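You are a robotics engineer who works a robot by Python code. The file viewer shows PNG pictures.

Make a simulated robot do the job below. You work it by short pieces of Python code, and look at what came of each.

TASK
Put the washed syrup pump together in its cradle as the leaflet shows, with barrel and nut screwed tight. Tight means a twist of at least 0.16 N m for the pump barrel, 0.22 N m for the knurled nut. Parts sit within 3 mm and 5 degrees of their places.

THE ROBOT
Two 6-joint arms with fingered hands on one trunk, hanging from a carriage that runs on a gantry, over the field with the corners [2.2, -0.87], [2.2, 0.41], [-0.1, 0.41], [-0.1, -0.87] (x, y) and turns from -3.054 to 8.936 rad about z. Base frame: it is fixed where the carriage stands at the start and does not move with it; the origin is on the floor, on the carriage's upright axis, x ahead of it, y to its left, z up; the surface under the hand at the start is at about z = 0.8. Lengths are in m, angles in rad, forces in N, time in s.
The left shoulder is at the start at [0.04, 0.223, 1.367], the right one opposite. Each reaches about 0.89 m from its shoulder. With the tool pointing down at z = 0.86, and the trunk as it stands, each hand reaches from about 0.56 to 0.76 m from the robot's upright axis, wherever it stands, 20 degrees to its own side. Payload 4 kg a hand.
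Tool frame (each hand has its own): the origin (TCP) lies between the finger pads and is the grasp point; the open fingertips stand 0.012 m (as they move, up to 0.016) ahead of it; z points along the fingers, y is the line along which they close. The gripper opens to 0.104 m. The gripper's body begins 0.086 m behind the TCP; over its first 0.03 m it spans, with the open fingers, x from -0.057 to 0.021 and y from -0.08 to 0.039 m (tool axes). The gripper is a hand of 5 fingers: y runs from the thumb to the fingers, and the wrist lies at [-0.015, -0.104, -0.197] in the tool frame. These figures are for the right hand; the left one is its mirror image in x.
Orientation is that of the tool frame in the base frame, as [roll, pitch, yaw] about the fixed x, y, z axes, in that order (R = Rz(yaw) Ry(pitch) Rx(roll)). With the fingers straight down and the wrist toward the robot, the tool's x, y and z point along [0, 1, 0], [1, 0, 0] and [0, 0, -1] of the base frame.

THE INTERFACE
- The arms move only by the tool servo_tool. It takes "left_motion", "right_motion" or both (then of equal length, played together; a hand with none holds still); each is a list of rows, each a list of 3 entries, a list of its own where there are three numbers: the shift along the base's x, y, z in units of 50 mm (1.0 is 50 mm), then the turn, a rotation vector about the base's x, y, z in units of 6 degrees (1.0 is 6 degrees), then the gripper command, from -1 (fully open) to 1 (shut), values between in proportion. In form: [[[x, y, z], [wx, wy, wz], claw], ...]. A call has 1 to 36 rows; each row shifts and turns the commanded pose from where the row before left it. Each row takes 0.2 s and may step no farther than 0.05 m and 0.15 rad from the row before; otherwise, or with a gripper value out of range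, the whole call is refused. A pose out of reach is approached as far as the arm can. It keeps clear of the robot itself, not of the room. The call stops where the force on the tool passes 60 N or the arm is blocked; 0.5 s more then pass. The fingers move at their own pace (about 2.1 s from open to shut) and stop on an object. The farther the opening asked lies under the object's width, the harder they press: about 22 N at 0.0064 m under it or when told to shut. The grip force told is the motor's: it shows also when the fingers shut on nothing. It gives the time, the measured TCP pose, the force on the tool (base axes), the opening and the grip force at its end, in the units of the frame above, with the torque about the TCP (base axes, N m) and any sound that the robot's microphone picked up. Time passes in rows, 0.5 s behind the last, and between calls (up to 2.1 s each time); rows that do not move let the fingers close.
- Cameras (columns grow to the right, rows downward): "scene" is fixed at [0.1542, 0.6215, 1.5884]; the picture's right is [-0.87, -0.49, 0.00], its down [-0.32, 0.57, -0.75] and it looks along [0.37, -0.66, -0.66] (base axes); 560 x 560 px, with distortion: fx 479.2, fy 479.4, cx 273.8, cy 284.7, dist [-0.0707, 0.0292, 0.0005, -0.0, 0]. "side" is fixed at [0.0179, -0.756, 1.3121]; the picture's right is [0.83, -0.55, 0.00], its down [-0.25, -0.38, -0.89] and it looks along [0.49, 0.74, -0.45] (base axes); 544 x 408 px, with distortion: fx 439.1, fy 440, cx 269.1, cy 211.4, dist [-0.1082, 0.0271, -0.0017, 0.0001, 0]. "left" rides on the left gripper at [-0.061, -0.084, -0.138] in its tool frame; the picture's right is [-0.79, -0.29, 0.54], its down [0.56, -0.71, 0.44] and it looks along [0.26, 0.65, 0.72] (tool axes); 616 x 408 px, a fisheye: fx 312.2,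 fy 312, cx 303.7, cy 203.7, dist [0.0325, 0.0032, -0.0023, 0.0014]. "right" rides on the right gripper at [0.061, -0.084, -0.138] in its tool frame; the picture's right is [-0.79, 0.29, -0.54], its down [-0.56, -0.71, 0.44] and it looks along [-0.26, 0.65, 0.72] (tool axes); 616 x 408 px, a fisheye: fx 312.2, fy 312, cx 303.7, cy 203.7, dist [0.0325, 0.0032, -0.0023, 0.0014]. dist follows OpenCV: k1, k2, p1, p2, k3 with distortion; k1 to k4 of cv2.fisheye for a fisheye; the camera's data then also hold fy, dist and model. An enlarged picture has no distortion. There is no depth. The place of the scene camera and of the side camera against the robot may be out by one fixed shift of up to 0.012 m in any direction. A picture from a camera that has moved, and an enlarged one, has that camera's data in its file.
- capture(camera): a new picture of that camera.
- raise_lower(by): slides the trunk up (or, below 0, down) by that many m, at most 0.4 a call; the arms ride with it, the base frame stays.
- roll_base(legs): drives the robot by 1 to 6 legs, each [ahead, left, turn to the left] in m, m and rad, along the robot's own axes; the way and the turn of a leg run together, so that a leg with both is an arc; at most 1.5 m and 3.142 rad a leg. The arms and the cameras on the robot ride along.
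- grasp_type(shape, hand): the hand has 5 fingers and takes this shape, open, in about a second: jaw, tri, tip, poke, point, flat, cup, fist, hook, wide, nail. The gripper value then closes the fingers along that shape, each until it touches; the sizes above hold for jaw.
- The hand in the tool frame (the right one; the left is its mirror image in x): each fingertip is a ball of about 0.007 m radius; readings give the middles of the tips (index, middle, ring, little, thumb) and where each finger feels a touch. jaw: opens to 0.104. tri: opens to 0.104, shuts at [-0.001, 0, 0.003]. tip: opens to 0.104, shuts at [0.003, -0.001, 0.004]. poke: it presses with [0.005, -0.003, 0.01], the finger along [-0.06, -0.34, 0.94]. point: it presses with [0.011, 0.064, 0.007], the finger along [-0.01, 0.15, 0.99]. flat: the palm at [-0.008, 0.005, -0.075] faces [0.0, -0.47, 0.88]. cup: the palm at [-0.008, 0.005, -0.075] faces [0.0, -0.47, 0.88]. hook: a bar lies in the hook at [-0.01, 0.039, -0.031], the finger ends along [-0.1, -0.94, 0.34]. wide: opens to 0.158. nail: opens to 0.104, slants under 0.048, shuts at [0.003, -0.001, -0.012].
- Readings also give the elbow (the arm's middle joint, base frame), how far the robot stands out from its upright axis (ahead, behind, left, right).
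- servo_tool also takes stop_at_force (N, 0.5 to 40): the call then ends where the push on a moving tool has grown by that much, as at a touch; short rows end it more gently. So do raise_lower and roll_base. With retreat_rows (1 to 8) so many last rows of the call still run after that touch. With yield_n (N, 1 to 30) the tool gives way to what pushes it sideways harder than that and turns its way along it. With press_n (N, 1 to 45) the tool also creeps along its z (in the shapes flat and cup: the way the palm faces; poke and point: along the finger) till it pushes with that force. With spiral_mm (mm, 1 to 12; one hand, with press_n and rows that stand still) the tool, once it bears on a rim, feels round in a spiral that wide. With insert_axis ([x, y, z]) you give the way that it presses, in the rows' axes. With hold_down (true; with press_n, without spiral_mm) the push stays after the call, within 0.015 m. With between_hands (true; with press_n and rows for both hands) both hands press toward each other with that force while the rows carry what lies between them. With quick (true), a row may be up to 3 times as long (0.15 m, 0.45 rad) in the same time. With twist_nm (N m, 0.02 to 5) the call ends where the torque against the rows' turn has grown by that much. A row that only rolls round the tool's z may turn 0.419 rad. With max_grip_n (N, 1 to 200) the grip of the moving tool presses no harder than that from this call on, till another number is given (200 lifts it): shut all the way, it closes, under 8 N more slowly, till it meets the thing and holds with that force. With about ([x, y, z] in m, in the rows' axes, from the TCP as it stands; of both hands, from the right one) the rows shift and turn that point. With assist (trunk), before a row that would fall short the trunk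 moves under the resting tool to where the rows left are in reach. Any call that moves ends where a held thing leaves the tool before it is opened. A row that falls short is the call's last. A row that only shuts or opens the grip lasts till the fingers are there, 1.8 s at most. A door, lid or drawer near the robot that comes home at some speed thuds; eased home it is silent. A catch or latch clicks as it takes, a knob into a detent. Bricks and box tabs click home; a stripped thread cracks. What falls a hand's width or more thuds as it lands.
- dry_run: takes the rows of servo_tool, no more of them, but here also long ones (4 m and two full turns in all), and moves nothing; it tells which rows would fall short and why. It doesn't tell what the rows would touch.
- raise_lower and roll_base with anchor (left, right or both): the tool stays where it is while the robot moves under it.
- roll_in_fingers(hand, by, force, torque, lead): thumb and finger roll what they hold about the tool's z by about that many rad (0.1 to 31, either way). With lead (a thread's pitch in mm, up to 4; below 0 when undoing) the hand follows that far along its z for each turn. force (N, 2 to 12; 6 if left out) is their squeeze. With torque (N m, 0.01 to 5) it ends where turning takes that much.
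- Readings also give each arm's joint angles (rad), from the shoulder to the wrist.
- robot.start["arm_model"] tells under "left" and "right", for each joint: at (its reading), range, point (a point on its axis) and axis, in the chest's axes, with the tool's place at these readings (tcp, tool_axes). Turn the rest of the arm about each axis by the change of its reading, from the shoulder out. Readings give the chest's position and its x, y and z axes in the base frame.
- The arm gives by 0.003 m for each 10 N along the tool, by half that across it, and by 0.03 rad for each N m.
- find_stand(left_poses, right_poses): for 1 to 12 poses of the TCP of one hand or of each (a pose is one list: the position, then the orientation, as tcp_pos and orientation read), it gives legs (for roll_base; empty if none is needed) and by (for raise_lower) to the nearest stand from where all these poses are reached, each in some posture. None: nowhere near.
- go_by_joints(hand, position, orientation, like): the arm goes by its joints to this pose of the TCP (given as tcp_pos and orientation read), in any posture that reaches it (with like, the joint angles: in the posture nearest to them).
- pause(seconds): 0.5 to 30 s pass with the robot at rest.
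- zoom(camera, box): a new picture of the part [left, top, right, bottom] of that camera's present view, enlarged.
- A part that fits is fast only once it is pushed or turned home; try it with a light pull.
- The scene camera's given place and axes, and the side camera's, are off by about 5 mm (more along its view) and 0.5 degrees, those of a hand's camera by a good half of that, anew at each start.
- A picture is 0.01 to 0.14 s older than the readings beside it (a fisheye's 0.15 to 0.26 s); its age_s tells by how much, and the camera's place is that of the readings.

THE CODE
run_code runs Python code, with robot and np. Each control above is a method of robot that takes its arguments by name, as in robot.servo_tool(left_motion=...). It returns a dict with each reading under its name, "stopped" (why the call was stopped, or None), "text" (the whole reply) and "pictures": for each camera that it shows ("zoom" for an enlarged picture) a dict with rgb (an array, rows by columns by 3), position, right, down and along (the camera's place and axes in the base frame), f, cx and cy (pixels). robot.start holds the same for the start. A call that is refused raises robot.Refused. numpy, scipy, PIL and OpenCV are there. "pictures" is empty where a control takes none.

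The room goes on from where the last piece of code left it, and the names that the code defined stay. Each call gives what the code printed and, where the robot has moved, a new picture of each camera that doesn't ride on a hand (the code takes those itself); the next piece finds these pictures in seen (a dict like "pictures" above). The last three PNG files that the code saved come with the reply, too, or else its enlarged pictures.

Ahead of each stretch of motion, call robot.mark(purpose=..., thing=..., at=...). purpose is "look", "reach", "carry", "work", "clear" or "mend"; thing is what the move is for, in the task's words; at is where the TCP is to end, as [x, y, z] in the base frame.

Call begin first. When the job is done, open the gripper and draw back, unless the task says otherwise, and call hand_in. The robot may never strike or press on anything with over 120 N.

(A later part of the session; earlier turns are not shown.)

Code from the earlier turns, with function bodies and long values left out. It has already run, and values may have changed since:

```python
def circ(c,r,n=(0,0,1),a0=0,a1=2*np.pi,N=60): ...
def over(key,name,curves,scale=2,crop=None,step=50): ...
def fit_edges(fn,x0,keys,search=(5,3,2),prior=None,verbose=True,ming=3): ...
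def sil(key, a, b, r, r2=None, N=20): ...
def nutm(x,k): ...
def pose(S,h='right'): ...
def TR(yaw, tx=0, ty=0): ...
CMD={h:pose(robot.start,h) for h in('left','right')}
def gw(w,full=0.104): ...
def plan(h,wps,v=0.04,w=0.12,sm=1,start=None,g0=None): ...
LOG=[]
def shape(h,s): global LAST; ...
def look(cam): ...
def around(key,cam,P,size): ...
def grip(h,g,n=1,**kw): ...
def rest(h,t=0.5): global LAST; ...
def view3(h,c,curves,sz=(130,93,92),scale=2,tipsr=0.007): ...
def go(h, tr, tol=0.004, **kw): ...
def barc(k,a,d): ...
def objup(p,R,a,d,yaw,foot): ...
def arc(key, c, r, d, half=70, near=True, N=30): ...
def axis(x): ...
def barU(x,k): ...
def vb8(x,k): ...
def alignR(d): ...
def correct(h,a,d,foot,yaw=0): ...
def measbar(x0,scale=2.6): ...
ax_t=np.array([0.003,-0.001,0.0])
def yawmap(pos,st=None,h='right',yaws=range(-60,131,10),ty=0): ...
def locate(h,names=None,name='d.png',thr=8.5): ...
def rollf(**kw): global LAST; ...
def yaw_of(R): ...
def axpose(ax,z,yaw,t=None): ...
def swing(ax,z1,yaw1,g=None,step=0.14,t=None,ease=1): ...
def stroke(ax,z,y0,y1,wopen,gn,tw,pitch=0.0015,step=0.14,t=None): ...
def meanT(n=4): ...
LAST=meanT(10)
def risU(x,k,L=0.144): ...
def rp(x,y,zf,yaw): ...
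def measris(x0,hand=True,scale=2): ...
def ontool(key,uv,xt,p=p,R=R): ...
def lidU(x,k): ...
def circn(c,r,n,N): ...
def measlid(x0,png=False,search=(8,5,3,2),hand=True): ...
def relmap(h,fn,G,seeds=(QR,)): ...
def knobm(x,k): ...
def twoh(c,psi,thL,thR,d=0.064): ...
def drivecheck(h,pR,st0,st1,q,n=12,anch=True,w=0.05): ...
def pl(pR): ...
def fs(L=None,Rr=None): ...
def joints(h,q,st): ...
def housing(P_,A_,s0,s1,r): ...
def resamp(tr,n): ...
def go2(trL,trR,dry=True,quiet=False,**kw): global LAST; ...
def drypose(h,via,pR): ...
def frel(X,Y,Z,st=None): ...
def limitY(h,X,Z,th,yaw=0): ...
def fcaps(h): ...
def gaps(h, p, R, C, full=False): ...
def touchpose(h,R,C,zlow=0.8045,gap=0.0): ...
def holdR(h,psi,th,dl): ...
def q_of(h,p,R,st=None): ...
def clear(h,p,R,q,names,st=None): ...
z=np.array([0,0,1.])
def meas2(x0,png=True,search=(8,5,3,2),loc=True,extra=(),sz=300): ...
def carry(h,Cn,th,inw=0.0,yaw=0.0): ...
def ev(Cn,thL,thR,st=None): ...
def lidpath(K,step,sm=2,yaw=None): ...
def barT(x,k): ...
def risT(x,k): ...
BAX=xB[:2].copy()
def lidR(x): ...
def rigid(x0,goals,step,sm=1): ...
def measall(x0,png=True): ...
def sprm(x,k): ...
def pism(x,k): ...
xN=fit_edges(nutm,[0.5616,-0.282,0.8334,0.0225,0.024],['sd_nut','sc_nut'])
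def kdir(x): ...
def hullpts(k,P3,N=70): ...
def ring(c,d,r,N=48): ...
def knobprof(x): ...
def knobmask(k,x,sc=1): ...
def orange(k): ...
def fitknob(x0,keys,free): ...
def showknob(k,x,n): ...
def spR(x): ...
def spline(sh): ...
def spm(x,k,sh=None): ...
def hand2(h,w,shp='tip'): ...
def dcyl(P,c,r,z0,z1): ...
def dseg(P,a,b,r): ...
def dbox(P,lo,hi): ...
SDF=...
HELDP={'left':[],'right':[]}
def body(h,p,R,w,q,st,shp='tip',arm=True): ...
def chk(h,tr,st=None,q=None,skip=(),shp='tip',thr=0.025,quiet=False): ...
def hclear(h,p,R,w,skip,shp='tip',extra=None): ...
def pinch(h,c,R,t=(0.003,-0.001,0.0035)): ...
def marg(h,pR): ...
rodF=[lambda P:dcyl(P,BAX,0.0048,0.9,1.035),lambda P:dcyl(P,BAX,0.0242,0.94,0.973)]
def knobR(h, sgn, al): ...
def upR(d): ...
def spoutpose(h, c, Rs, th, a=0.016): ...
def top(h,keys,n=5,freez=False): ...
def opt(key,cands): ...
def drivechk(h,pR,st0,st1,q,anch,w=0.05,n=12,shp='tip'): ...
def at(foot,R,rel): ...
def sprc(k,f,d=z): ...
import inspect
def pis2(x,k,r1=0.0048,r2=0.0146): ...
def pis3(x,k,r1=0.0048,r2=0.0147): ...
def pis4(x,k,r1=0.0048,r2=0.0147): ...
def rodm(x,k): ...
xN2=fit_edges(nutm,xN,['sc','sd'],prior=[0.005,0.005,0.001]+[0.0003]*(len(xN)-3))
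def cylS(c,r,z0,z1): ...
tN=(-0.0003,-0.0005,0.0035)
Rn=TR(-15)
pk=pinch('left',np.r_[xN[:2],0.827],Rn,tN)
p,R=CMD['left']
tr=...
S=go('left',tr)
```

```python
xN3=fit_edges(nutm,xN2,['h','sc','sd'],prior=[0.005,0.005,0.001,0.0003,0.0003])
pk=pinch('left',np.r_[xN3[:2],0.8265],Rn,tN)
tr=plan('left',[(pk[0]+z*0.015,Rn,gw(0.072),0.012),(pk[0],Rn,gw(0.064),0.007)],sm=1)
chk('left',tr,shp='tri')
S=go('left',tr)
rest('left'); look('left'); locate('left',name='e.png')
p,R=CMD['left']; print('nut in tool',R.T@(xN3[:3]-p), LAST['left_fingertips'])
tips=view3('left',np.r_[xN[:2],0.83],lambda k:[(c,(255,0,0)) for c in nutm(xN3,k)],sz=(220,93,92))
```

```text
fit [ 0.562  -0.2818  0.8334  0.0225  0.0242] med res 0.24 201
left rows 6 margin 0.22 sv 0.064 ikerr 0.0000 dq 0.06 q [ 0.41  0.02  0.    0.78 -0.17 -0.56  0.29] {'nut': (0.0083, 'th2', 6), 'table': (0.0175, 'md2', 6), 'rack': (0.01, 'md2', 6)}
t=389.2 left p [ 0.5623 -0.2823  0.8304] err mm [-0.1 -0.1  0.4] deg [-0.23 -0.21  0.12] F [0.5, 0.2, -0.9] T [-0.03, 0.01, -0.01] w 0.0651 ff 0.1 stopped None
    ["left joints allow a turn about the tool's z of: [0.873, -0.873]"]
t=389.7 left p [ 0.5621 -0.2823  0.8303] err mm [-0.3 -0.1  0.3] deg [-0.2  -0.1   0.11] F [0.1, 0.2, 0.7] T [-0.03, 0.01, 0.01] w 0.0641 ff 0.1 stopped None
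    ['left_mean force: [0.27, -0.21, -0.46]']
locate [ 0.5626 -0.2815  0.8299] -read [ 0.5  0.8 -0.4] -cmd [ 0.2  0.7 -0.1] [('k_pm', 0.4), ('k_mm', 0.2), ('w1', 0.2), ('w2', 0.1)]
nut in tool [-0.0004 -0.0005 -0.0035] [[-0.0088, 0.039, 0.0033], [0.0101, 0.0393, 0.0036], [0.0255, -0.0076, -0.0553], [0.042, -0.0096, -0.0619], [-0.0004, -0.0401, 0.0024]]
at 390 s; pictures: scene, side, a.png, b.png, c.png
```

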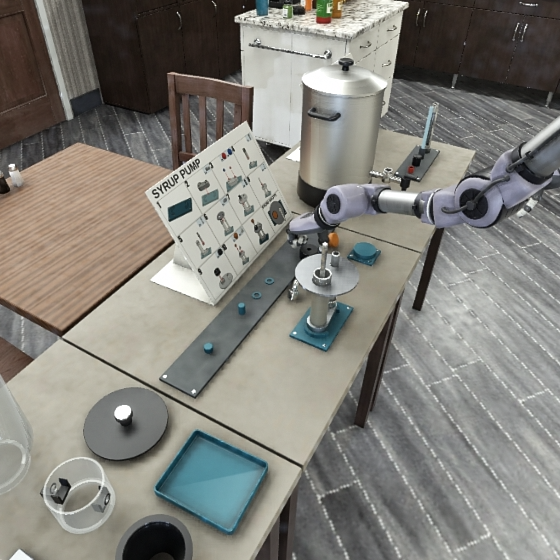

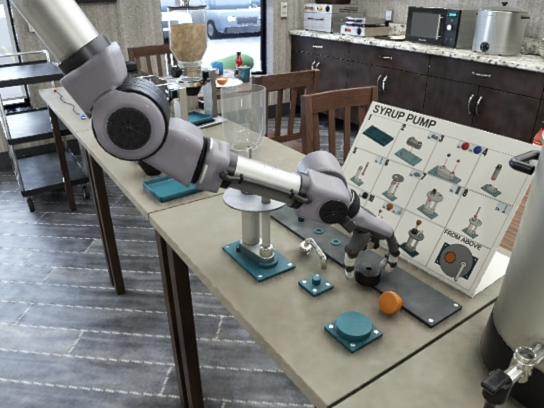

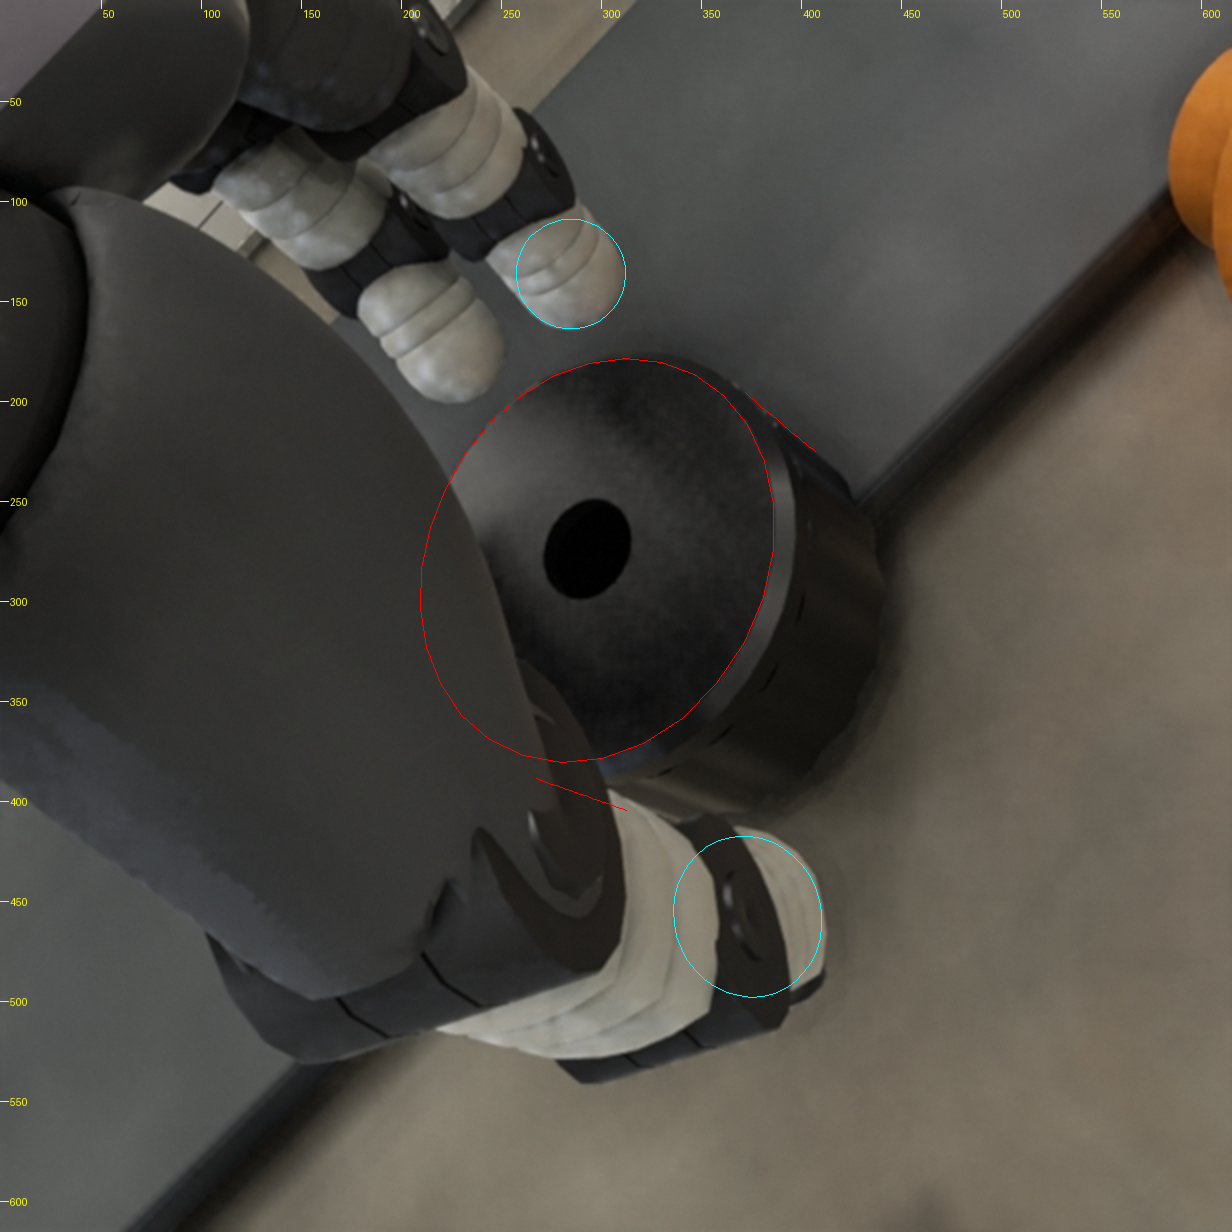

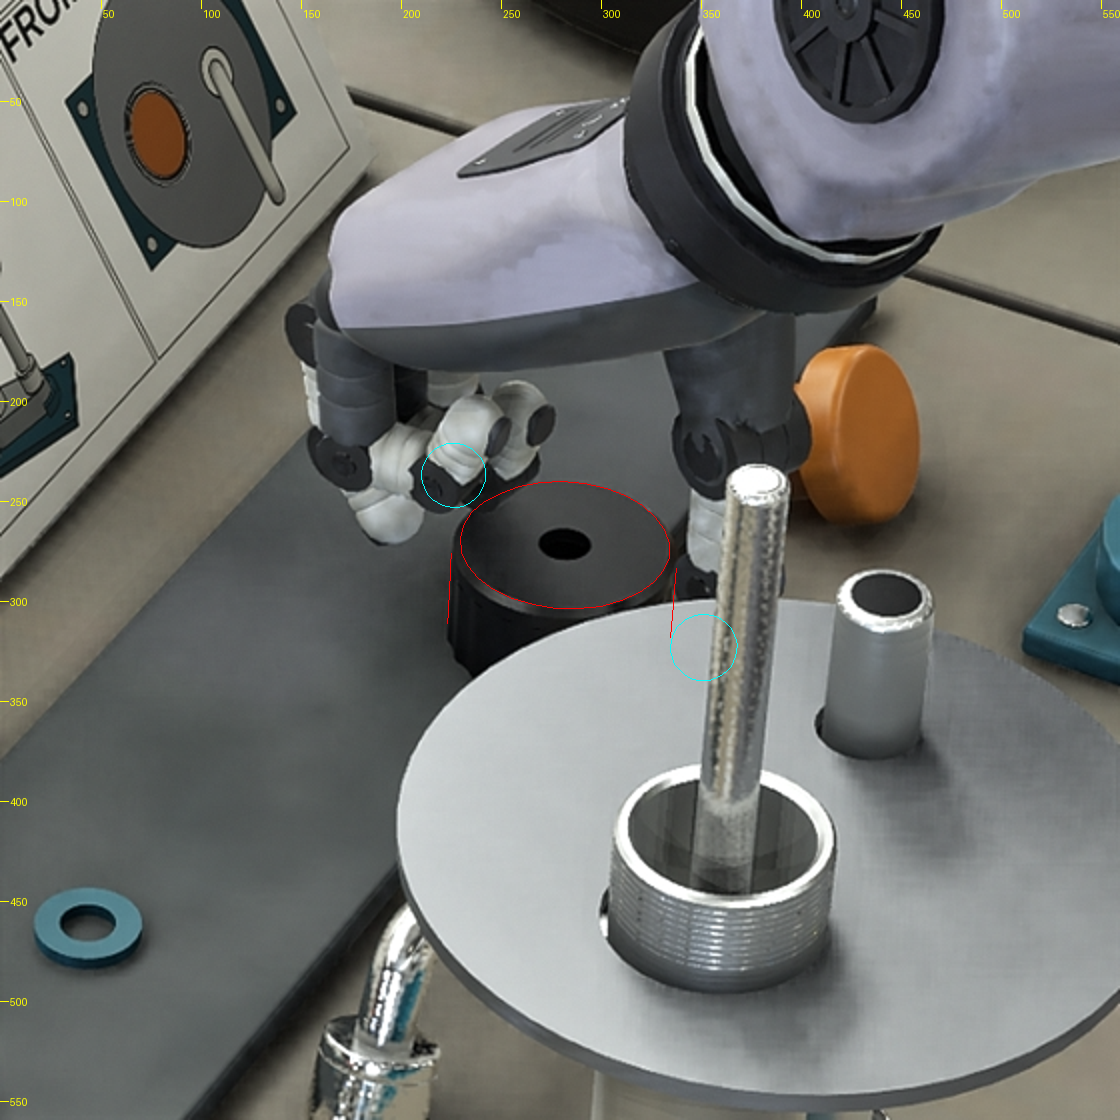

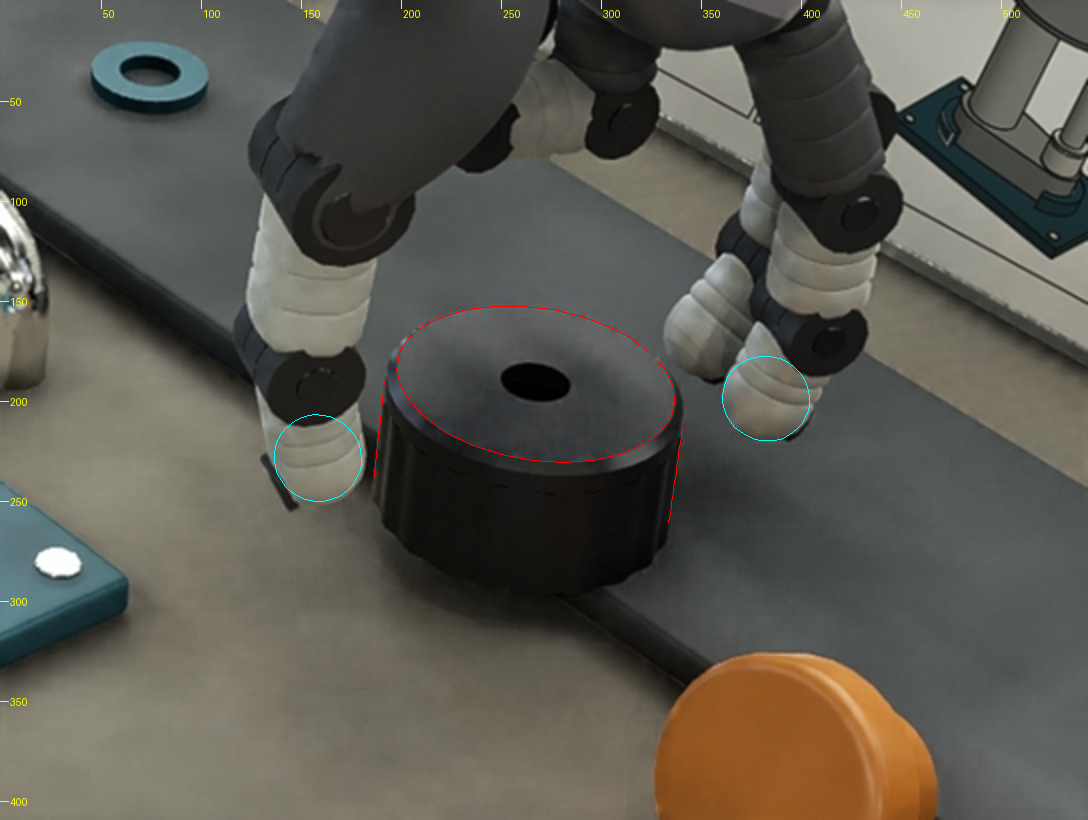

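```python
S=grip('left',1.0,max_grip_n=10)
print(S['left_fingertips'],S['left_touch'])
look('left'); locate('left',name='e.png')
def nut2(x,k):
    c=np.array(x[:3]); d=np.array([x[3],x[4],1.]); d/=np.linalg.norm(d)
    cv=[circ(c,0.0055,d,N=24)]
    if k=='h': cv+=[arc(k,c,0.0225,d,half=60)]
    else: cv+=[circ(c,0.0225,d,N=40),arc(k,c-d*0.025,0.0238,d,half=60)]+sil(k,c-d*0.004,c-d*0.023,0.0242,N=12)
    return cv
view3('left',np.r_[xN[:2],0.83],[],sz=(220,93,92))
xn=fit_edges(nut2,np.r_[xN3[:3],0,0],['h','sc','sd'],search=(6,4,2),prior=[0.005,0.005,0.001,0.05,0.05])
for k,n in zip(['h','sc','sd'],'abc'): over(k,n+'.png',[(c,(255,0,0)) for c in nut2(xn,k)],scale=1)
p,R=CMD['left']; relN=R.T@(xn[:3]-p); dN=R.T@np.array([xn[3],xn[4],1.]); dN/=np.linalg.norm(dN); print(relN,dN)
SDF.pop('nut',None); HELDP['left']=[(relN-dN*0.0125+np.array([0.012,0,0]),relN-dN*0.0125-np.array([0.012,0,0]),0.0175),(relN-dN*0.0125+np.array([0,0.012,0]),relN-dN*0.0125-np.array([0,0.012,0]),0.0175)]
around('sc1','scene',np.r_[BAX,1.0],93)
```

```text
t=391.6 left p [ 0.562  -0.2822  0.8302] err mm [-0.6 -0.7  0.3] deg [0.01 0.02 0.01] F [0.0, 0.1, 0.2] T [0.03, 0.02, 0.01] w 0.0402 ff 10.5 stopped None
    ["left joints allow a turn about the tool's z of: [0.873, -0.873]", 'left_mean force: [-0.06, -0.17, -0.12]', 'left_touch: [[-0.0058, 0.0216, 0.0041], [0.0082, 0.0209, 0.0043], -, -, [0.0007, -0.0253, 0.0032]]']
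[[-0.0078, 0.0258, 0.0032], [0.0089, 0.0258, 0.0037], [0.0267, -0.0062, -0.0611], [0.0427, -0.0098, -0.0663], [0.0008, -0.0299, 0.0025]] [[-0.0058, 0.0216, 0.0041], [0.0082, 0.0209, 0.0043], None, None, [0.0007, -0.0253, 0.0032]]
locate [ 0.5624 -0.2814  0.8297] -read [ 0.4  0.8 -0.5] -cmd [-0.1  0.1 -0.1] [('k_pm', 0.5), ('k_mm', 0.2), ('w1', 0.3), ('w2', 0.1)]
fit [ 0.5621 -0.2812  0.8336  0.0118 -0.0074] med res 0.25 232
[ 0.0001 -0.0004 -0.0038] [-0.0071  0.0162 -0.9998]
at 392 s; pictures: scene, side, a.png, b.png, c.png
```

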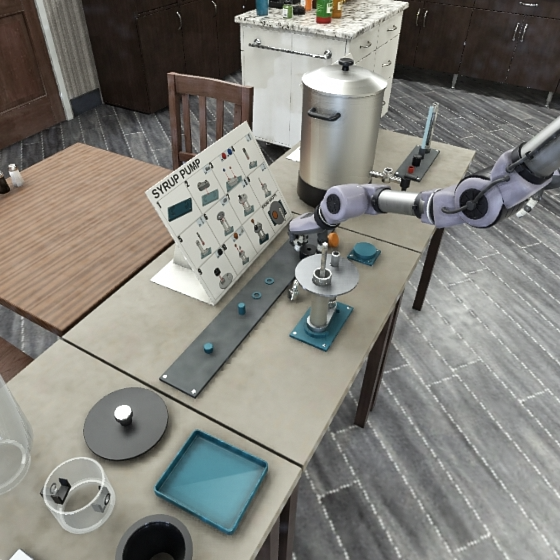

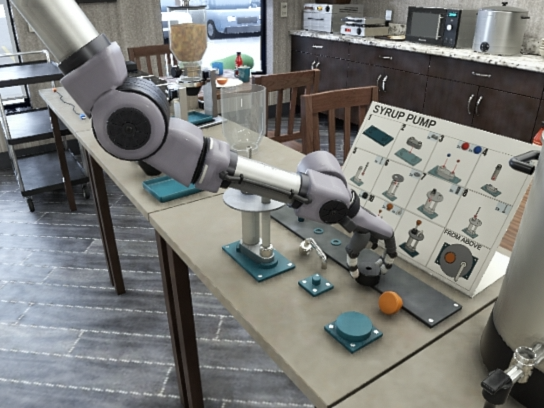

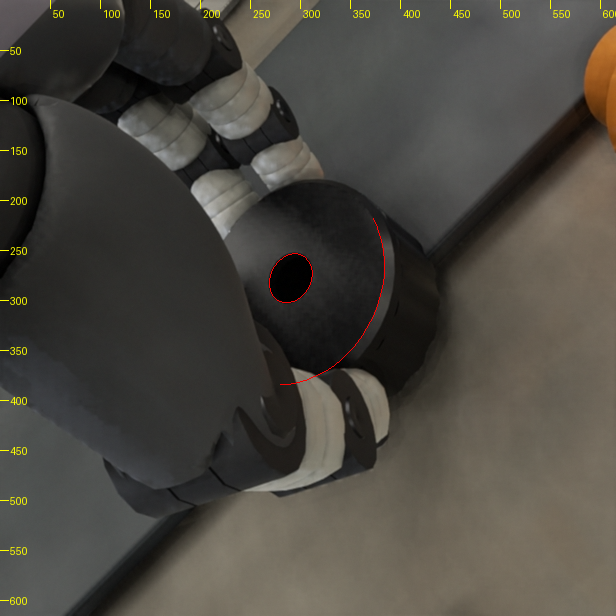

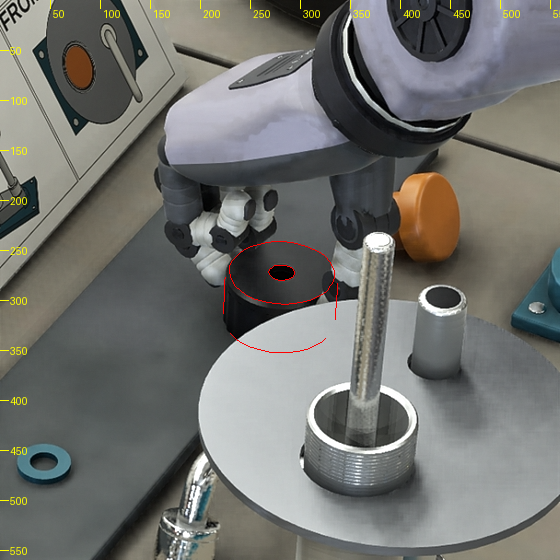

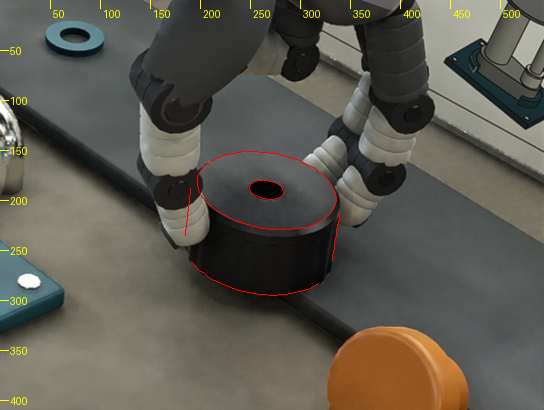

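```python
p,R=CMD['left']
R3=TR(35)
tgt=at(np.r_[BAX,1.0387+0.025+0.007],R3,relN)
tr=plan('left',[(p+z*0.02,R,None,0.01),(p+np.array([-0.015,0.02,0.13]),TR(0),None,0.04),(tgt[0]+np.array([0.045,-0.07,0.012]),TR(28),None,0.035),(tgt[0]+z*0.008,R3,None,0.025),(tgt[0],R3,None,0.008)],sm=3)
chk('left',tr,shp='tri')
robot.mark(purpose='carry',thing='knurled nut',at=[float(BAX[0]),float(BAX[1]),0.972])
S=go('left',tr)
rest('left'); look('left'); locate('left',name='e.png')
p,R=CMD['left']; c=p+R@relN; d=R@dN; x0=np.r_[c,d[:2]/d[2]]; print(x0)
def rodm(x,k):
    t=np.array(x[:3]); d=np.array([x[3],x[4],1.]); d/=np.linalg.norm(d)
    return sil(k,t-d*0.062,t-d*0.004,0.0048,N=40)
xr0=np.r_[BAX,1.0387,0,0]
tips=view3('left',np.r_[BAX,1.04],lambda k:[(c,(255,0,0)) for c in nut2(x0,k)]+[(c,(0,255,0)) for c in rodm(xr0,k)],sz=(220,93,92),tipsr=0)
```

```text
left rows 18 margin 0.20 sv 0.064 ikerr 0.0000 dq 0.16 q [-0.16  0.42  0.    2.14 -0.18 -1.69  1.13] {'table': (0.0025, 'held', 0), 'rack': (-0.005, 'held', 0), 'rod': (0.0017, 'held', 18)}
t=395.5 left p [ 0.4329 -0.065   1.0676] err mm [ 0.7 -0.4  0.7] deg [0.08 0.38 0.08] F [-0.7, -0.7, 0.0] T [0.0, -0.03, 0.0] w 0.0394 ff 9.8 stopped None
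    ["left joints allow a turn about the tool's z of: [0.698, -0.524]", 'left_touch: [[-0.0061, 0.021, 0.0042], [0.0091, 0.0211, 0.0036], -, -, [-0.0005, -0.0251, 0.0036]]']
t=396.0 left p [ 0.4329 -0.0649  1.0675] err mm [ 0.7 -0.3  0.6] deg [0.02 0.47 0.02] F [0.3, 0.3, -0.5] T [0.0, -0.03, 0.01] w 0.0394 ff 10.0 stopped None
    ['left_mean force: [-0.04, 0.2, -0.3]', 'left_touch: [[-0.0053, 0.0211, 0.004], [0.0088, 0.0208, 0.0038], -, -, [0.0003, -0.0243, 0.0028]]']
locate [ 0.433  -0.0645  1.067 ] -read [ 0.1  0.4 -0.5] -cmd [0.9 0.2 0.1] [('c_pm', 0.1), ('c_mm', 1.0), ('p_pp', 0.2), ('p_pm', 0.2), ('p_mp', 0.2), ('p_mm', 0.4), ('w1', 0.8), ('w2', 0.4)]
[ 0.4327 -0.0646  1.0708  0.026   0.0023]
at 396 s; pictures: scene, side, a.png, b.png, c.png
```

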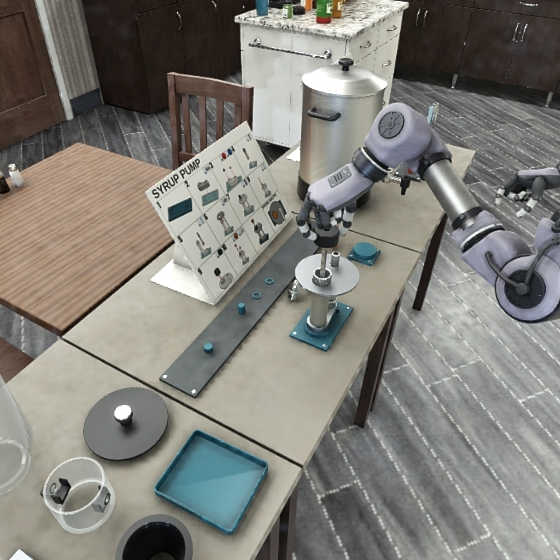

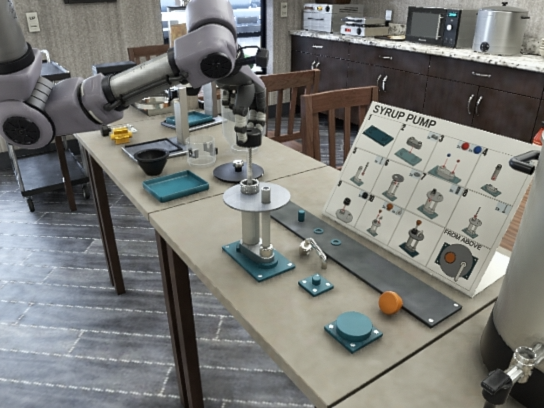

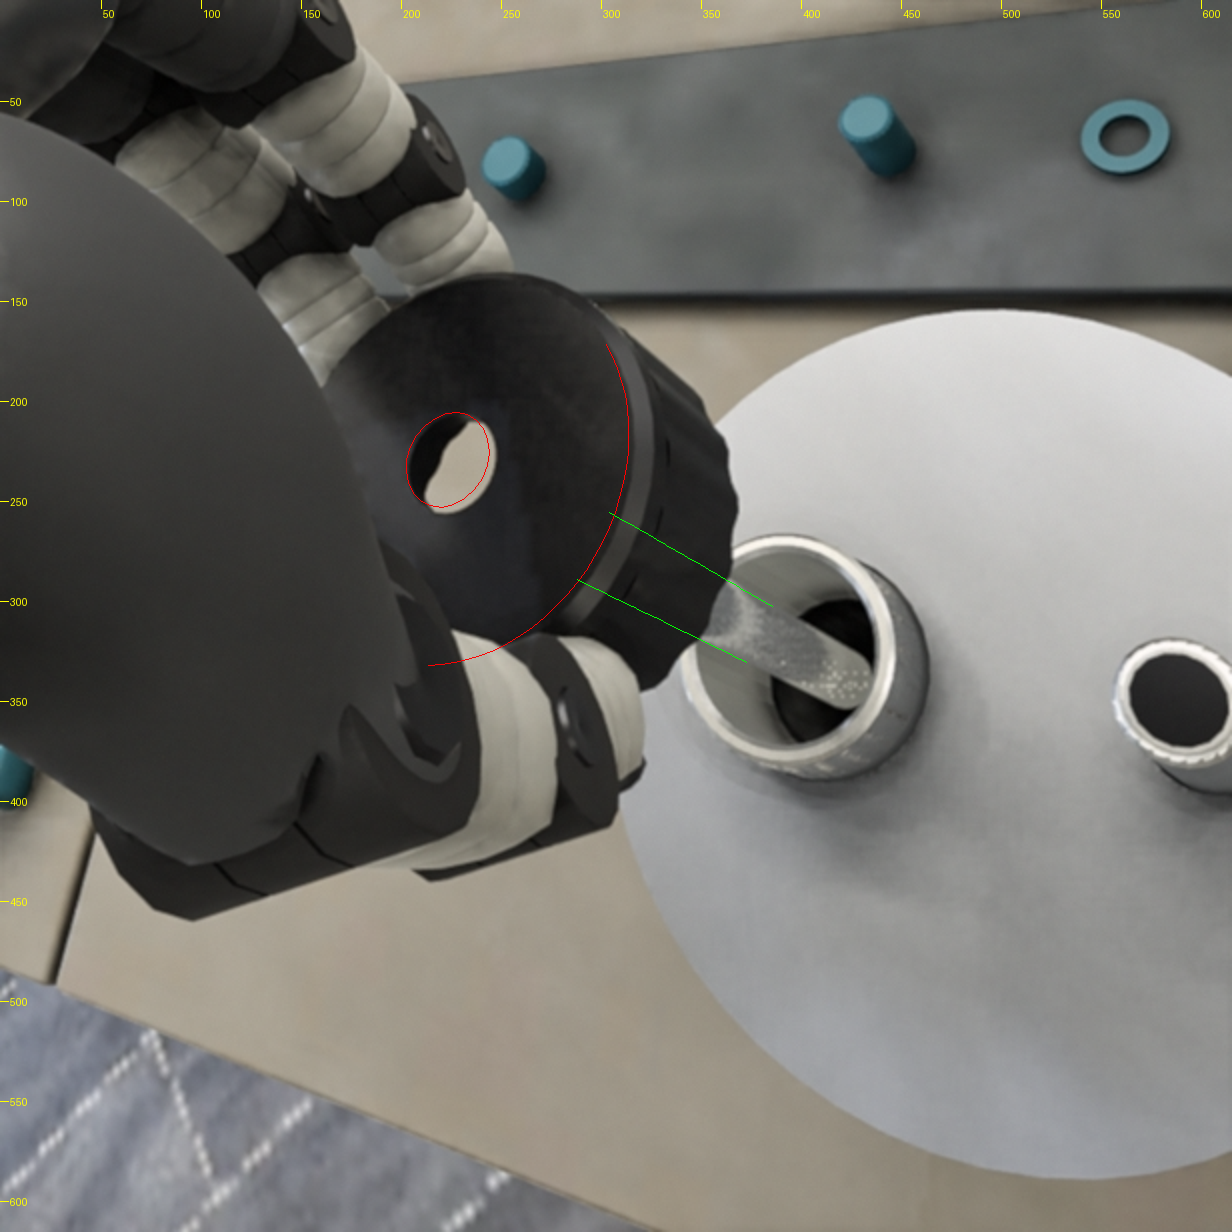

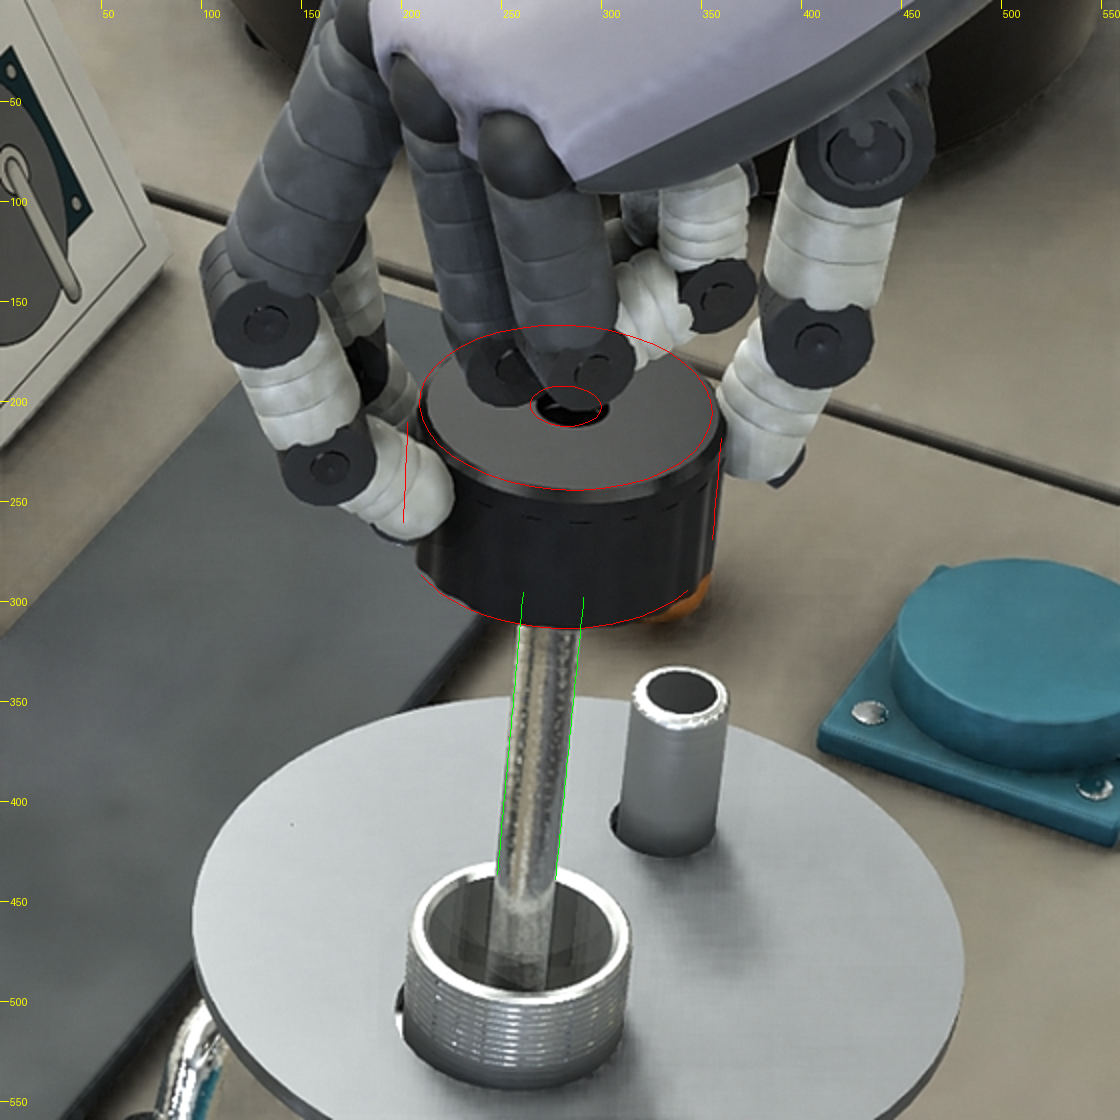

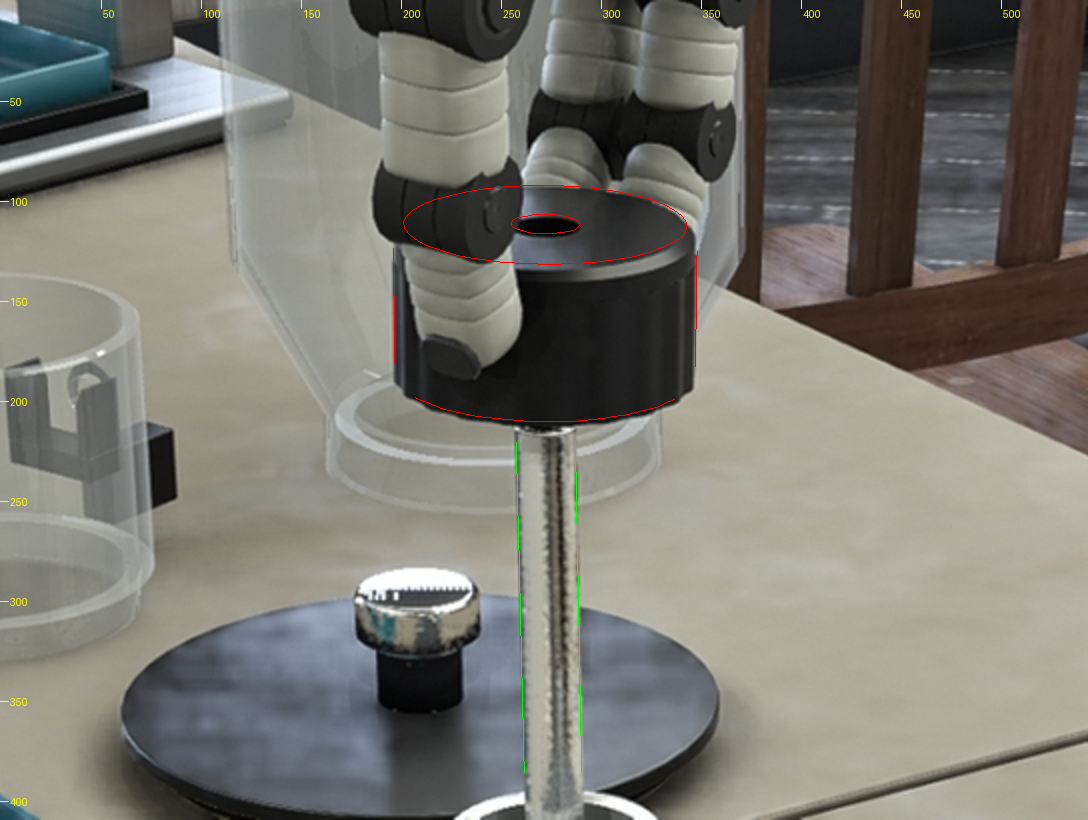

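```python
def nut3(x,k):
    c=np.array(x[:3]); d=np.array([x[3],x[4],1.]); d/=np.linalg.norm(d)
    if k=='h': return [circ(c,0.0055,d,N=30),arc(k,c,0.0225,d,half=45)]
    if k=='sc': return [arc(k,c,0.0055,d,half=70,N=12),arc(k,c,0.0225,d,half=85),arc(k,c-d*0.025,0.0238,d,half=60)]+sil(k,c-d*0.014,c-d*0.023,0.0241,N=10)
    return [circ(c,0.0055,d,N=20),arc(k,c-d*0.025,0.0238,d,half=60)]+sil(k,c-d*0.005,c-d*0.023,0.0241,N=14)
xn=fit_edges(nut3,x0,['h','sc','sd'],search=(6,4,2),prior=[0.005,0.005,0.002,0.05,0.05])
xnb=fit_edges(nut3,xn,['sc','sd'],search=(3,2),prior=[0.005,0.005,0.002,0.05,0.05])
def rodm(x,k):
    t=np.array(x[:3]); d=np.array([x[3],x[4],1.]); d/=np.linalg.norm(d)
    return sil(k,t-d*0.062,t-d*(0.012 if k=='sc' else 0.004),x[5],N=40)
xr=fit_edges(rodm,np.r_[xr0,0.0049],['sc','sd'],search=(4,2),prior=[0.005,0.005,0.00001,0.05,0.05,0.001])
for k,n in zip(['h','sc','sd'],'abc'): over(k,n+'.png',[(c,(255,0,0)) for c in nut3(xn,k)]+[(c,(0,255,0)) for c in rodm(xr,k)],scale=2)
```

```text
fit [ 0.432  -0.0652  1.0705  0.0162 -0.0073] med res 0.3 217
fit [ 0.4319 -0.0654  1.0705  0.0144 -0.0091] med res 0.21 167
fit [ 0.4319 -0.0639  1.0387 -0.0014  0.0162  0.0048] med res 0.39 164
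at 396 s; pictures: a.png, b.png, c.png
```

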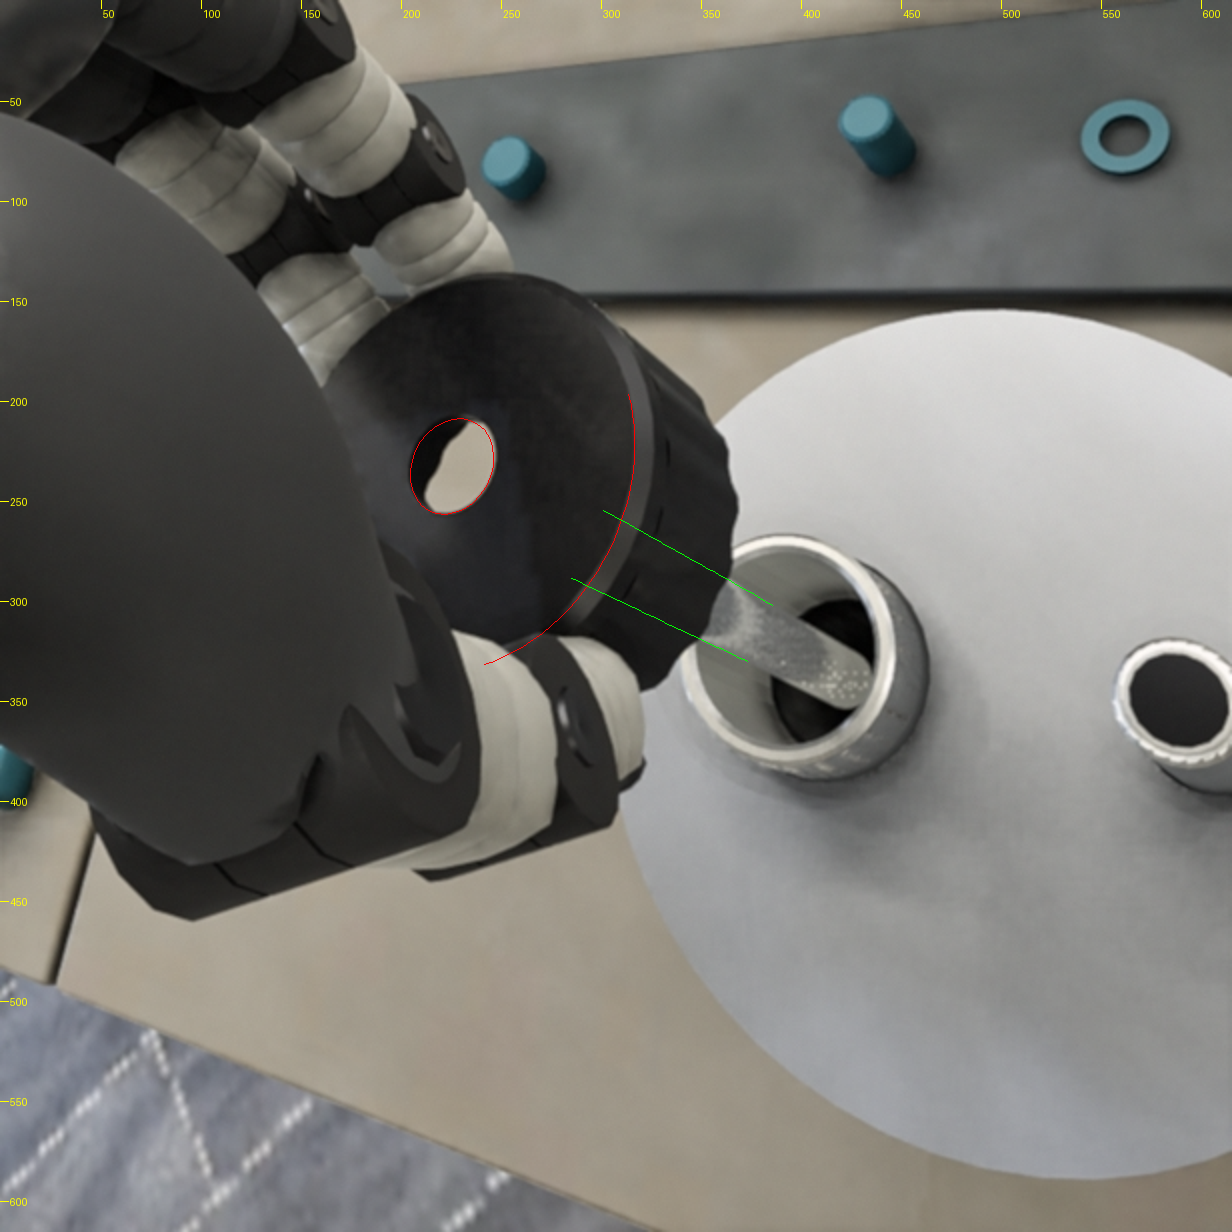

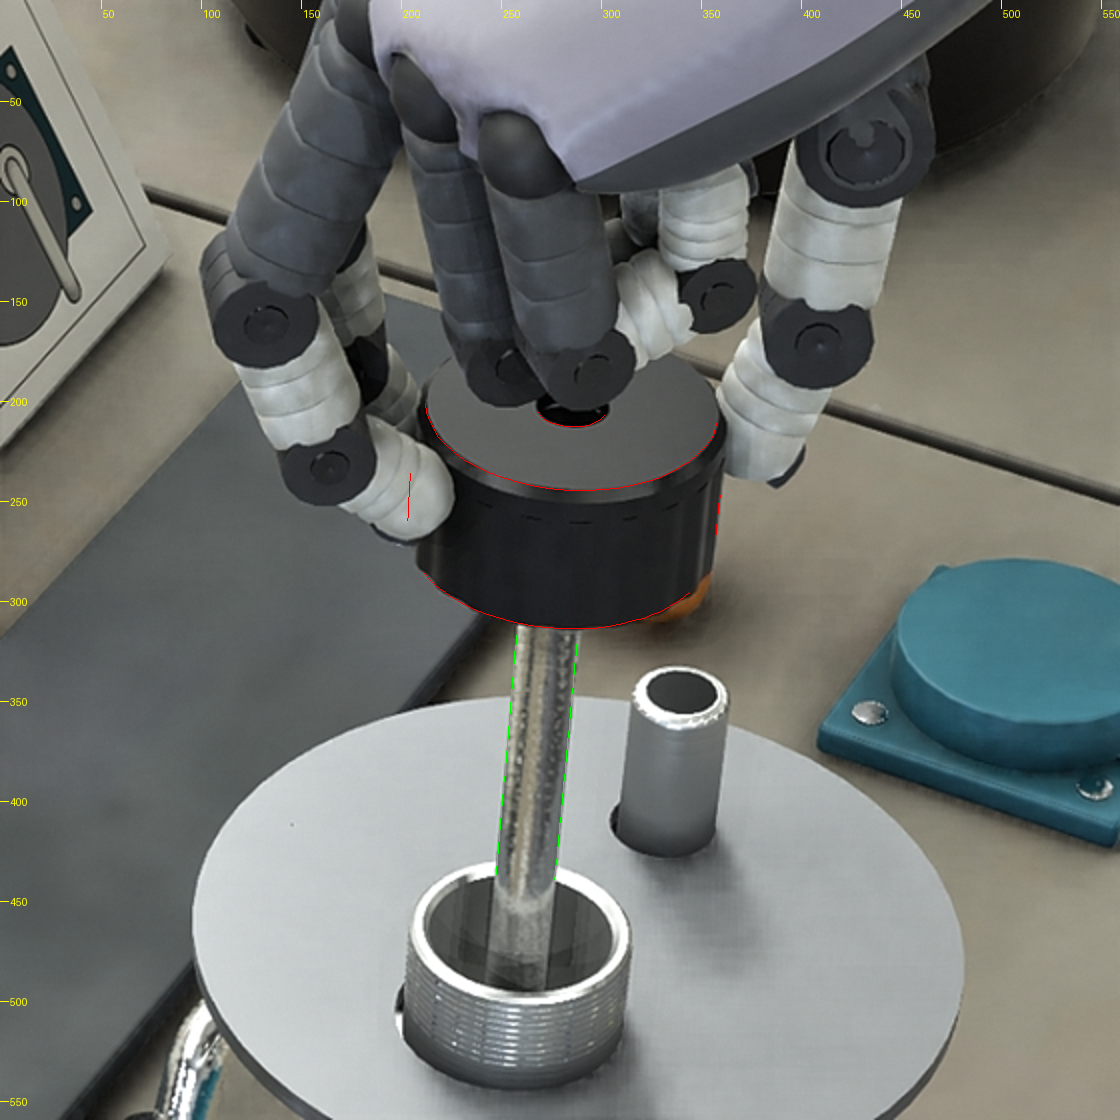

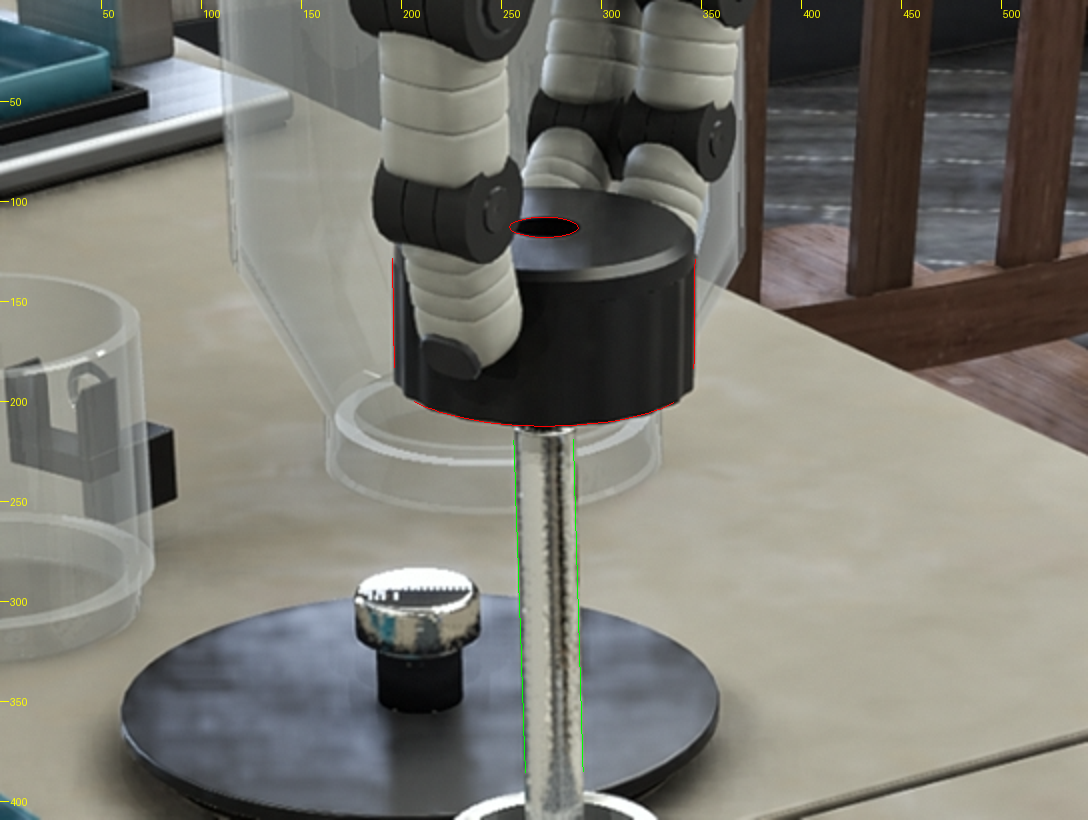

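```python
p,R=CMD['left']; c=(xn[:3]+xnb[:3])/2; d=np.r_[(xn[3:5]+xnb[3:5])/2,1.]; d/=np.linalg.norm(d)
relN=R.T@(c-p); dN=R.T@d; print(relN,dN)
R4=upR(-d)@R
a=np.array([0.4318,-0.0643])
t1=at(np.r_[a,1.055],R4,relN); t2=at(np.r_[a,1.048],R4,relN); t3=at(np.r_[a,1.030],R4,relN)
tr=plan('left',[(t1[0],R4,None,0.005),(t2[0],R4,None,0.004),(t3[0],R4,None,0.0025)],sm=0)
S=go('left',tr,stop_at_force=3.0)
look('left')
tips=view3('left',np.r_[BAX,1.02],[],sz=(220,93,92),tipsr=0,scale=1)
```

```text
[-0.     -0.0014 -0.0035] [-0.0095  0.0014 -1.    ]
t=399.0 left p [ 0.4317 -0.0627  1.0261] err mm [-1.2  0.8 -0.4] deg [ 0.12 -0.42 -0.1 ] F [-0.2, -0.1, -0.6] T [0.0, 0.01, 0.04] w 0.0397 ff 10.0 stopped None
    ["left joints allow a turn about the tool's z of: [2.967, -0.873]", 'left_touch: [[-0.0062, 0.0226, 0.0037], [0.0084, 0.0213, 0.0045], -, -, [0.0006, -0.0247, 0.0032]]']
at 399 s; pictures: scene, side, a.png, b.png, c.png
```

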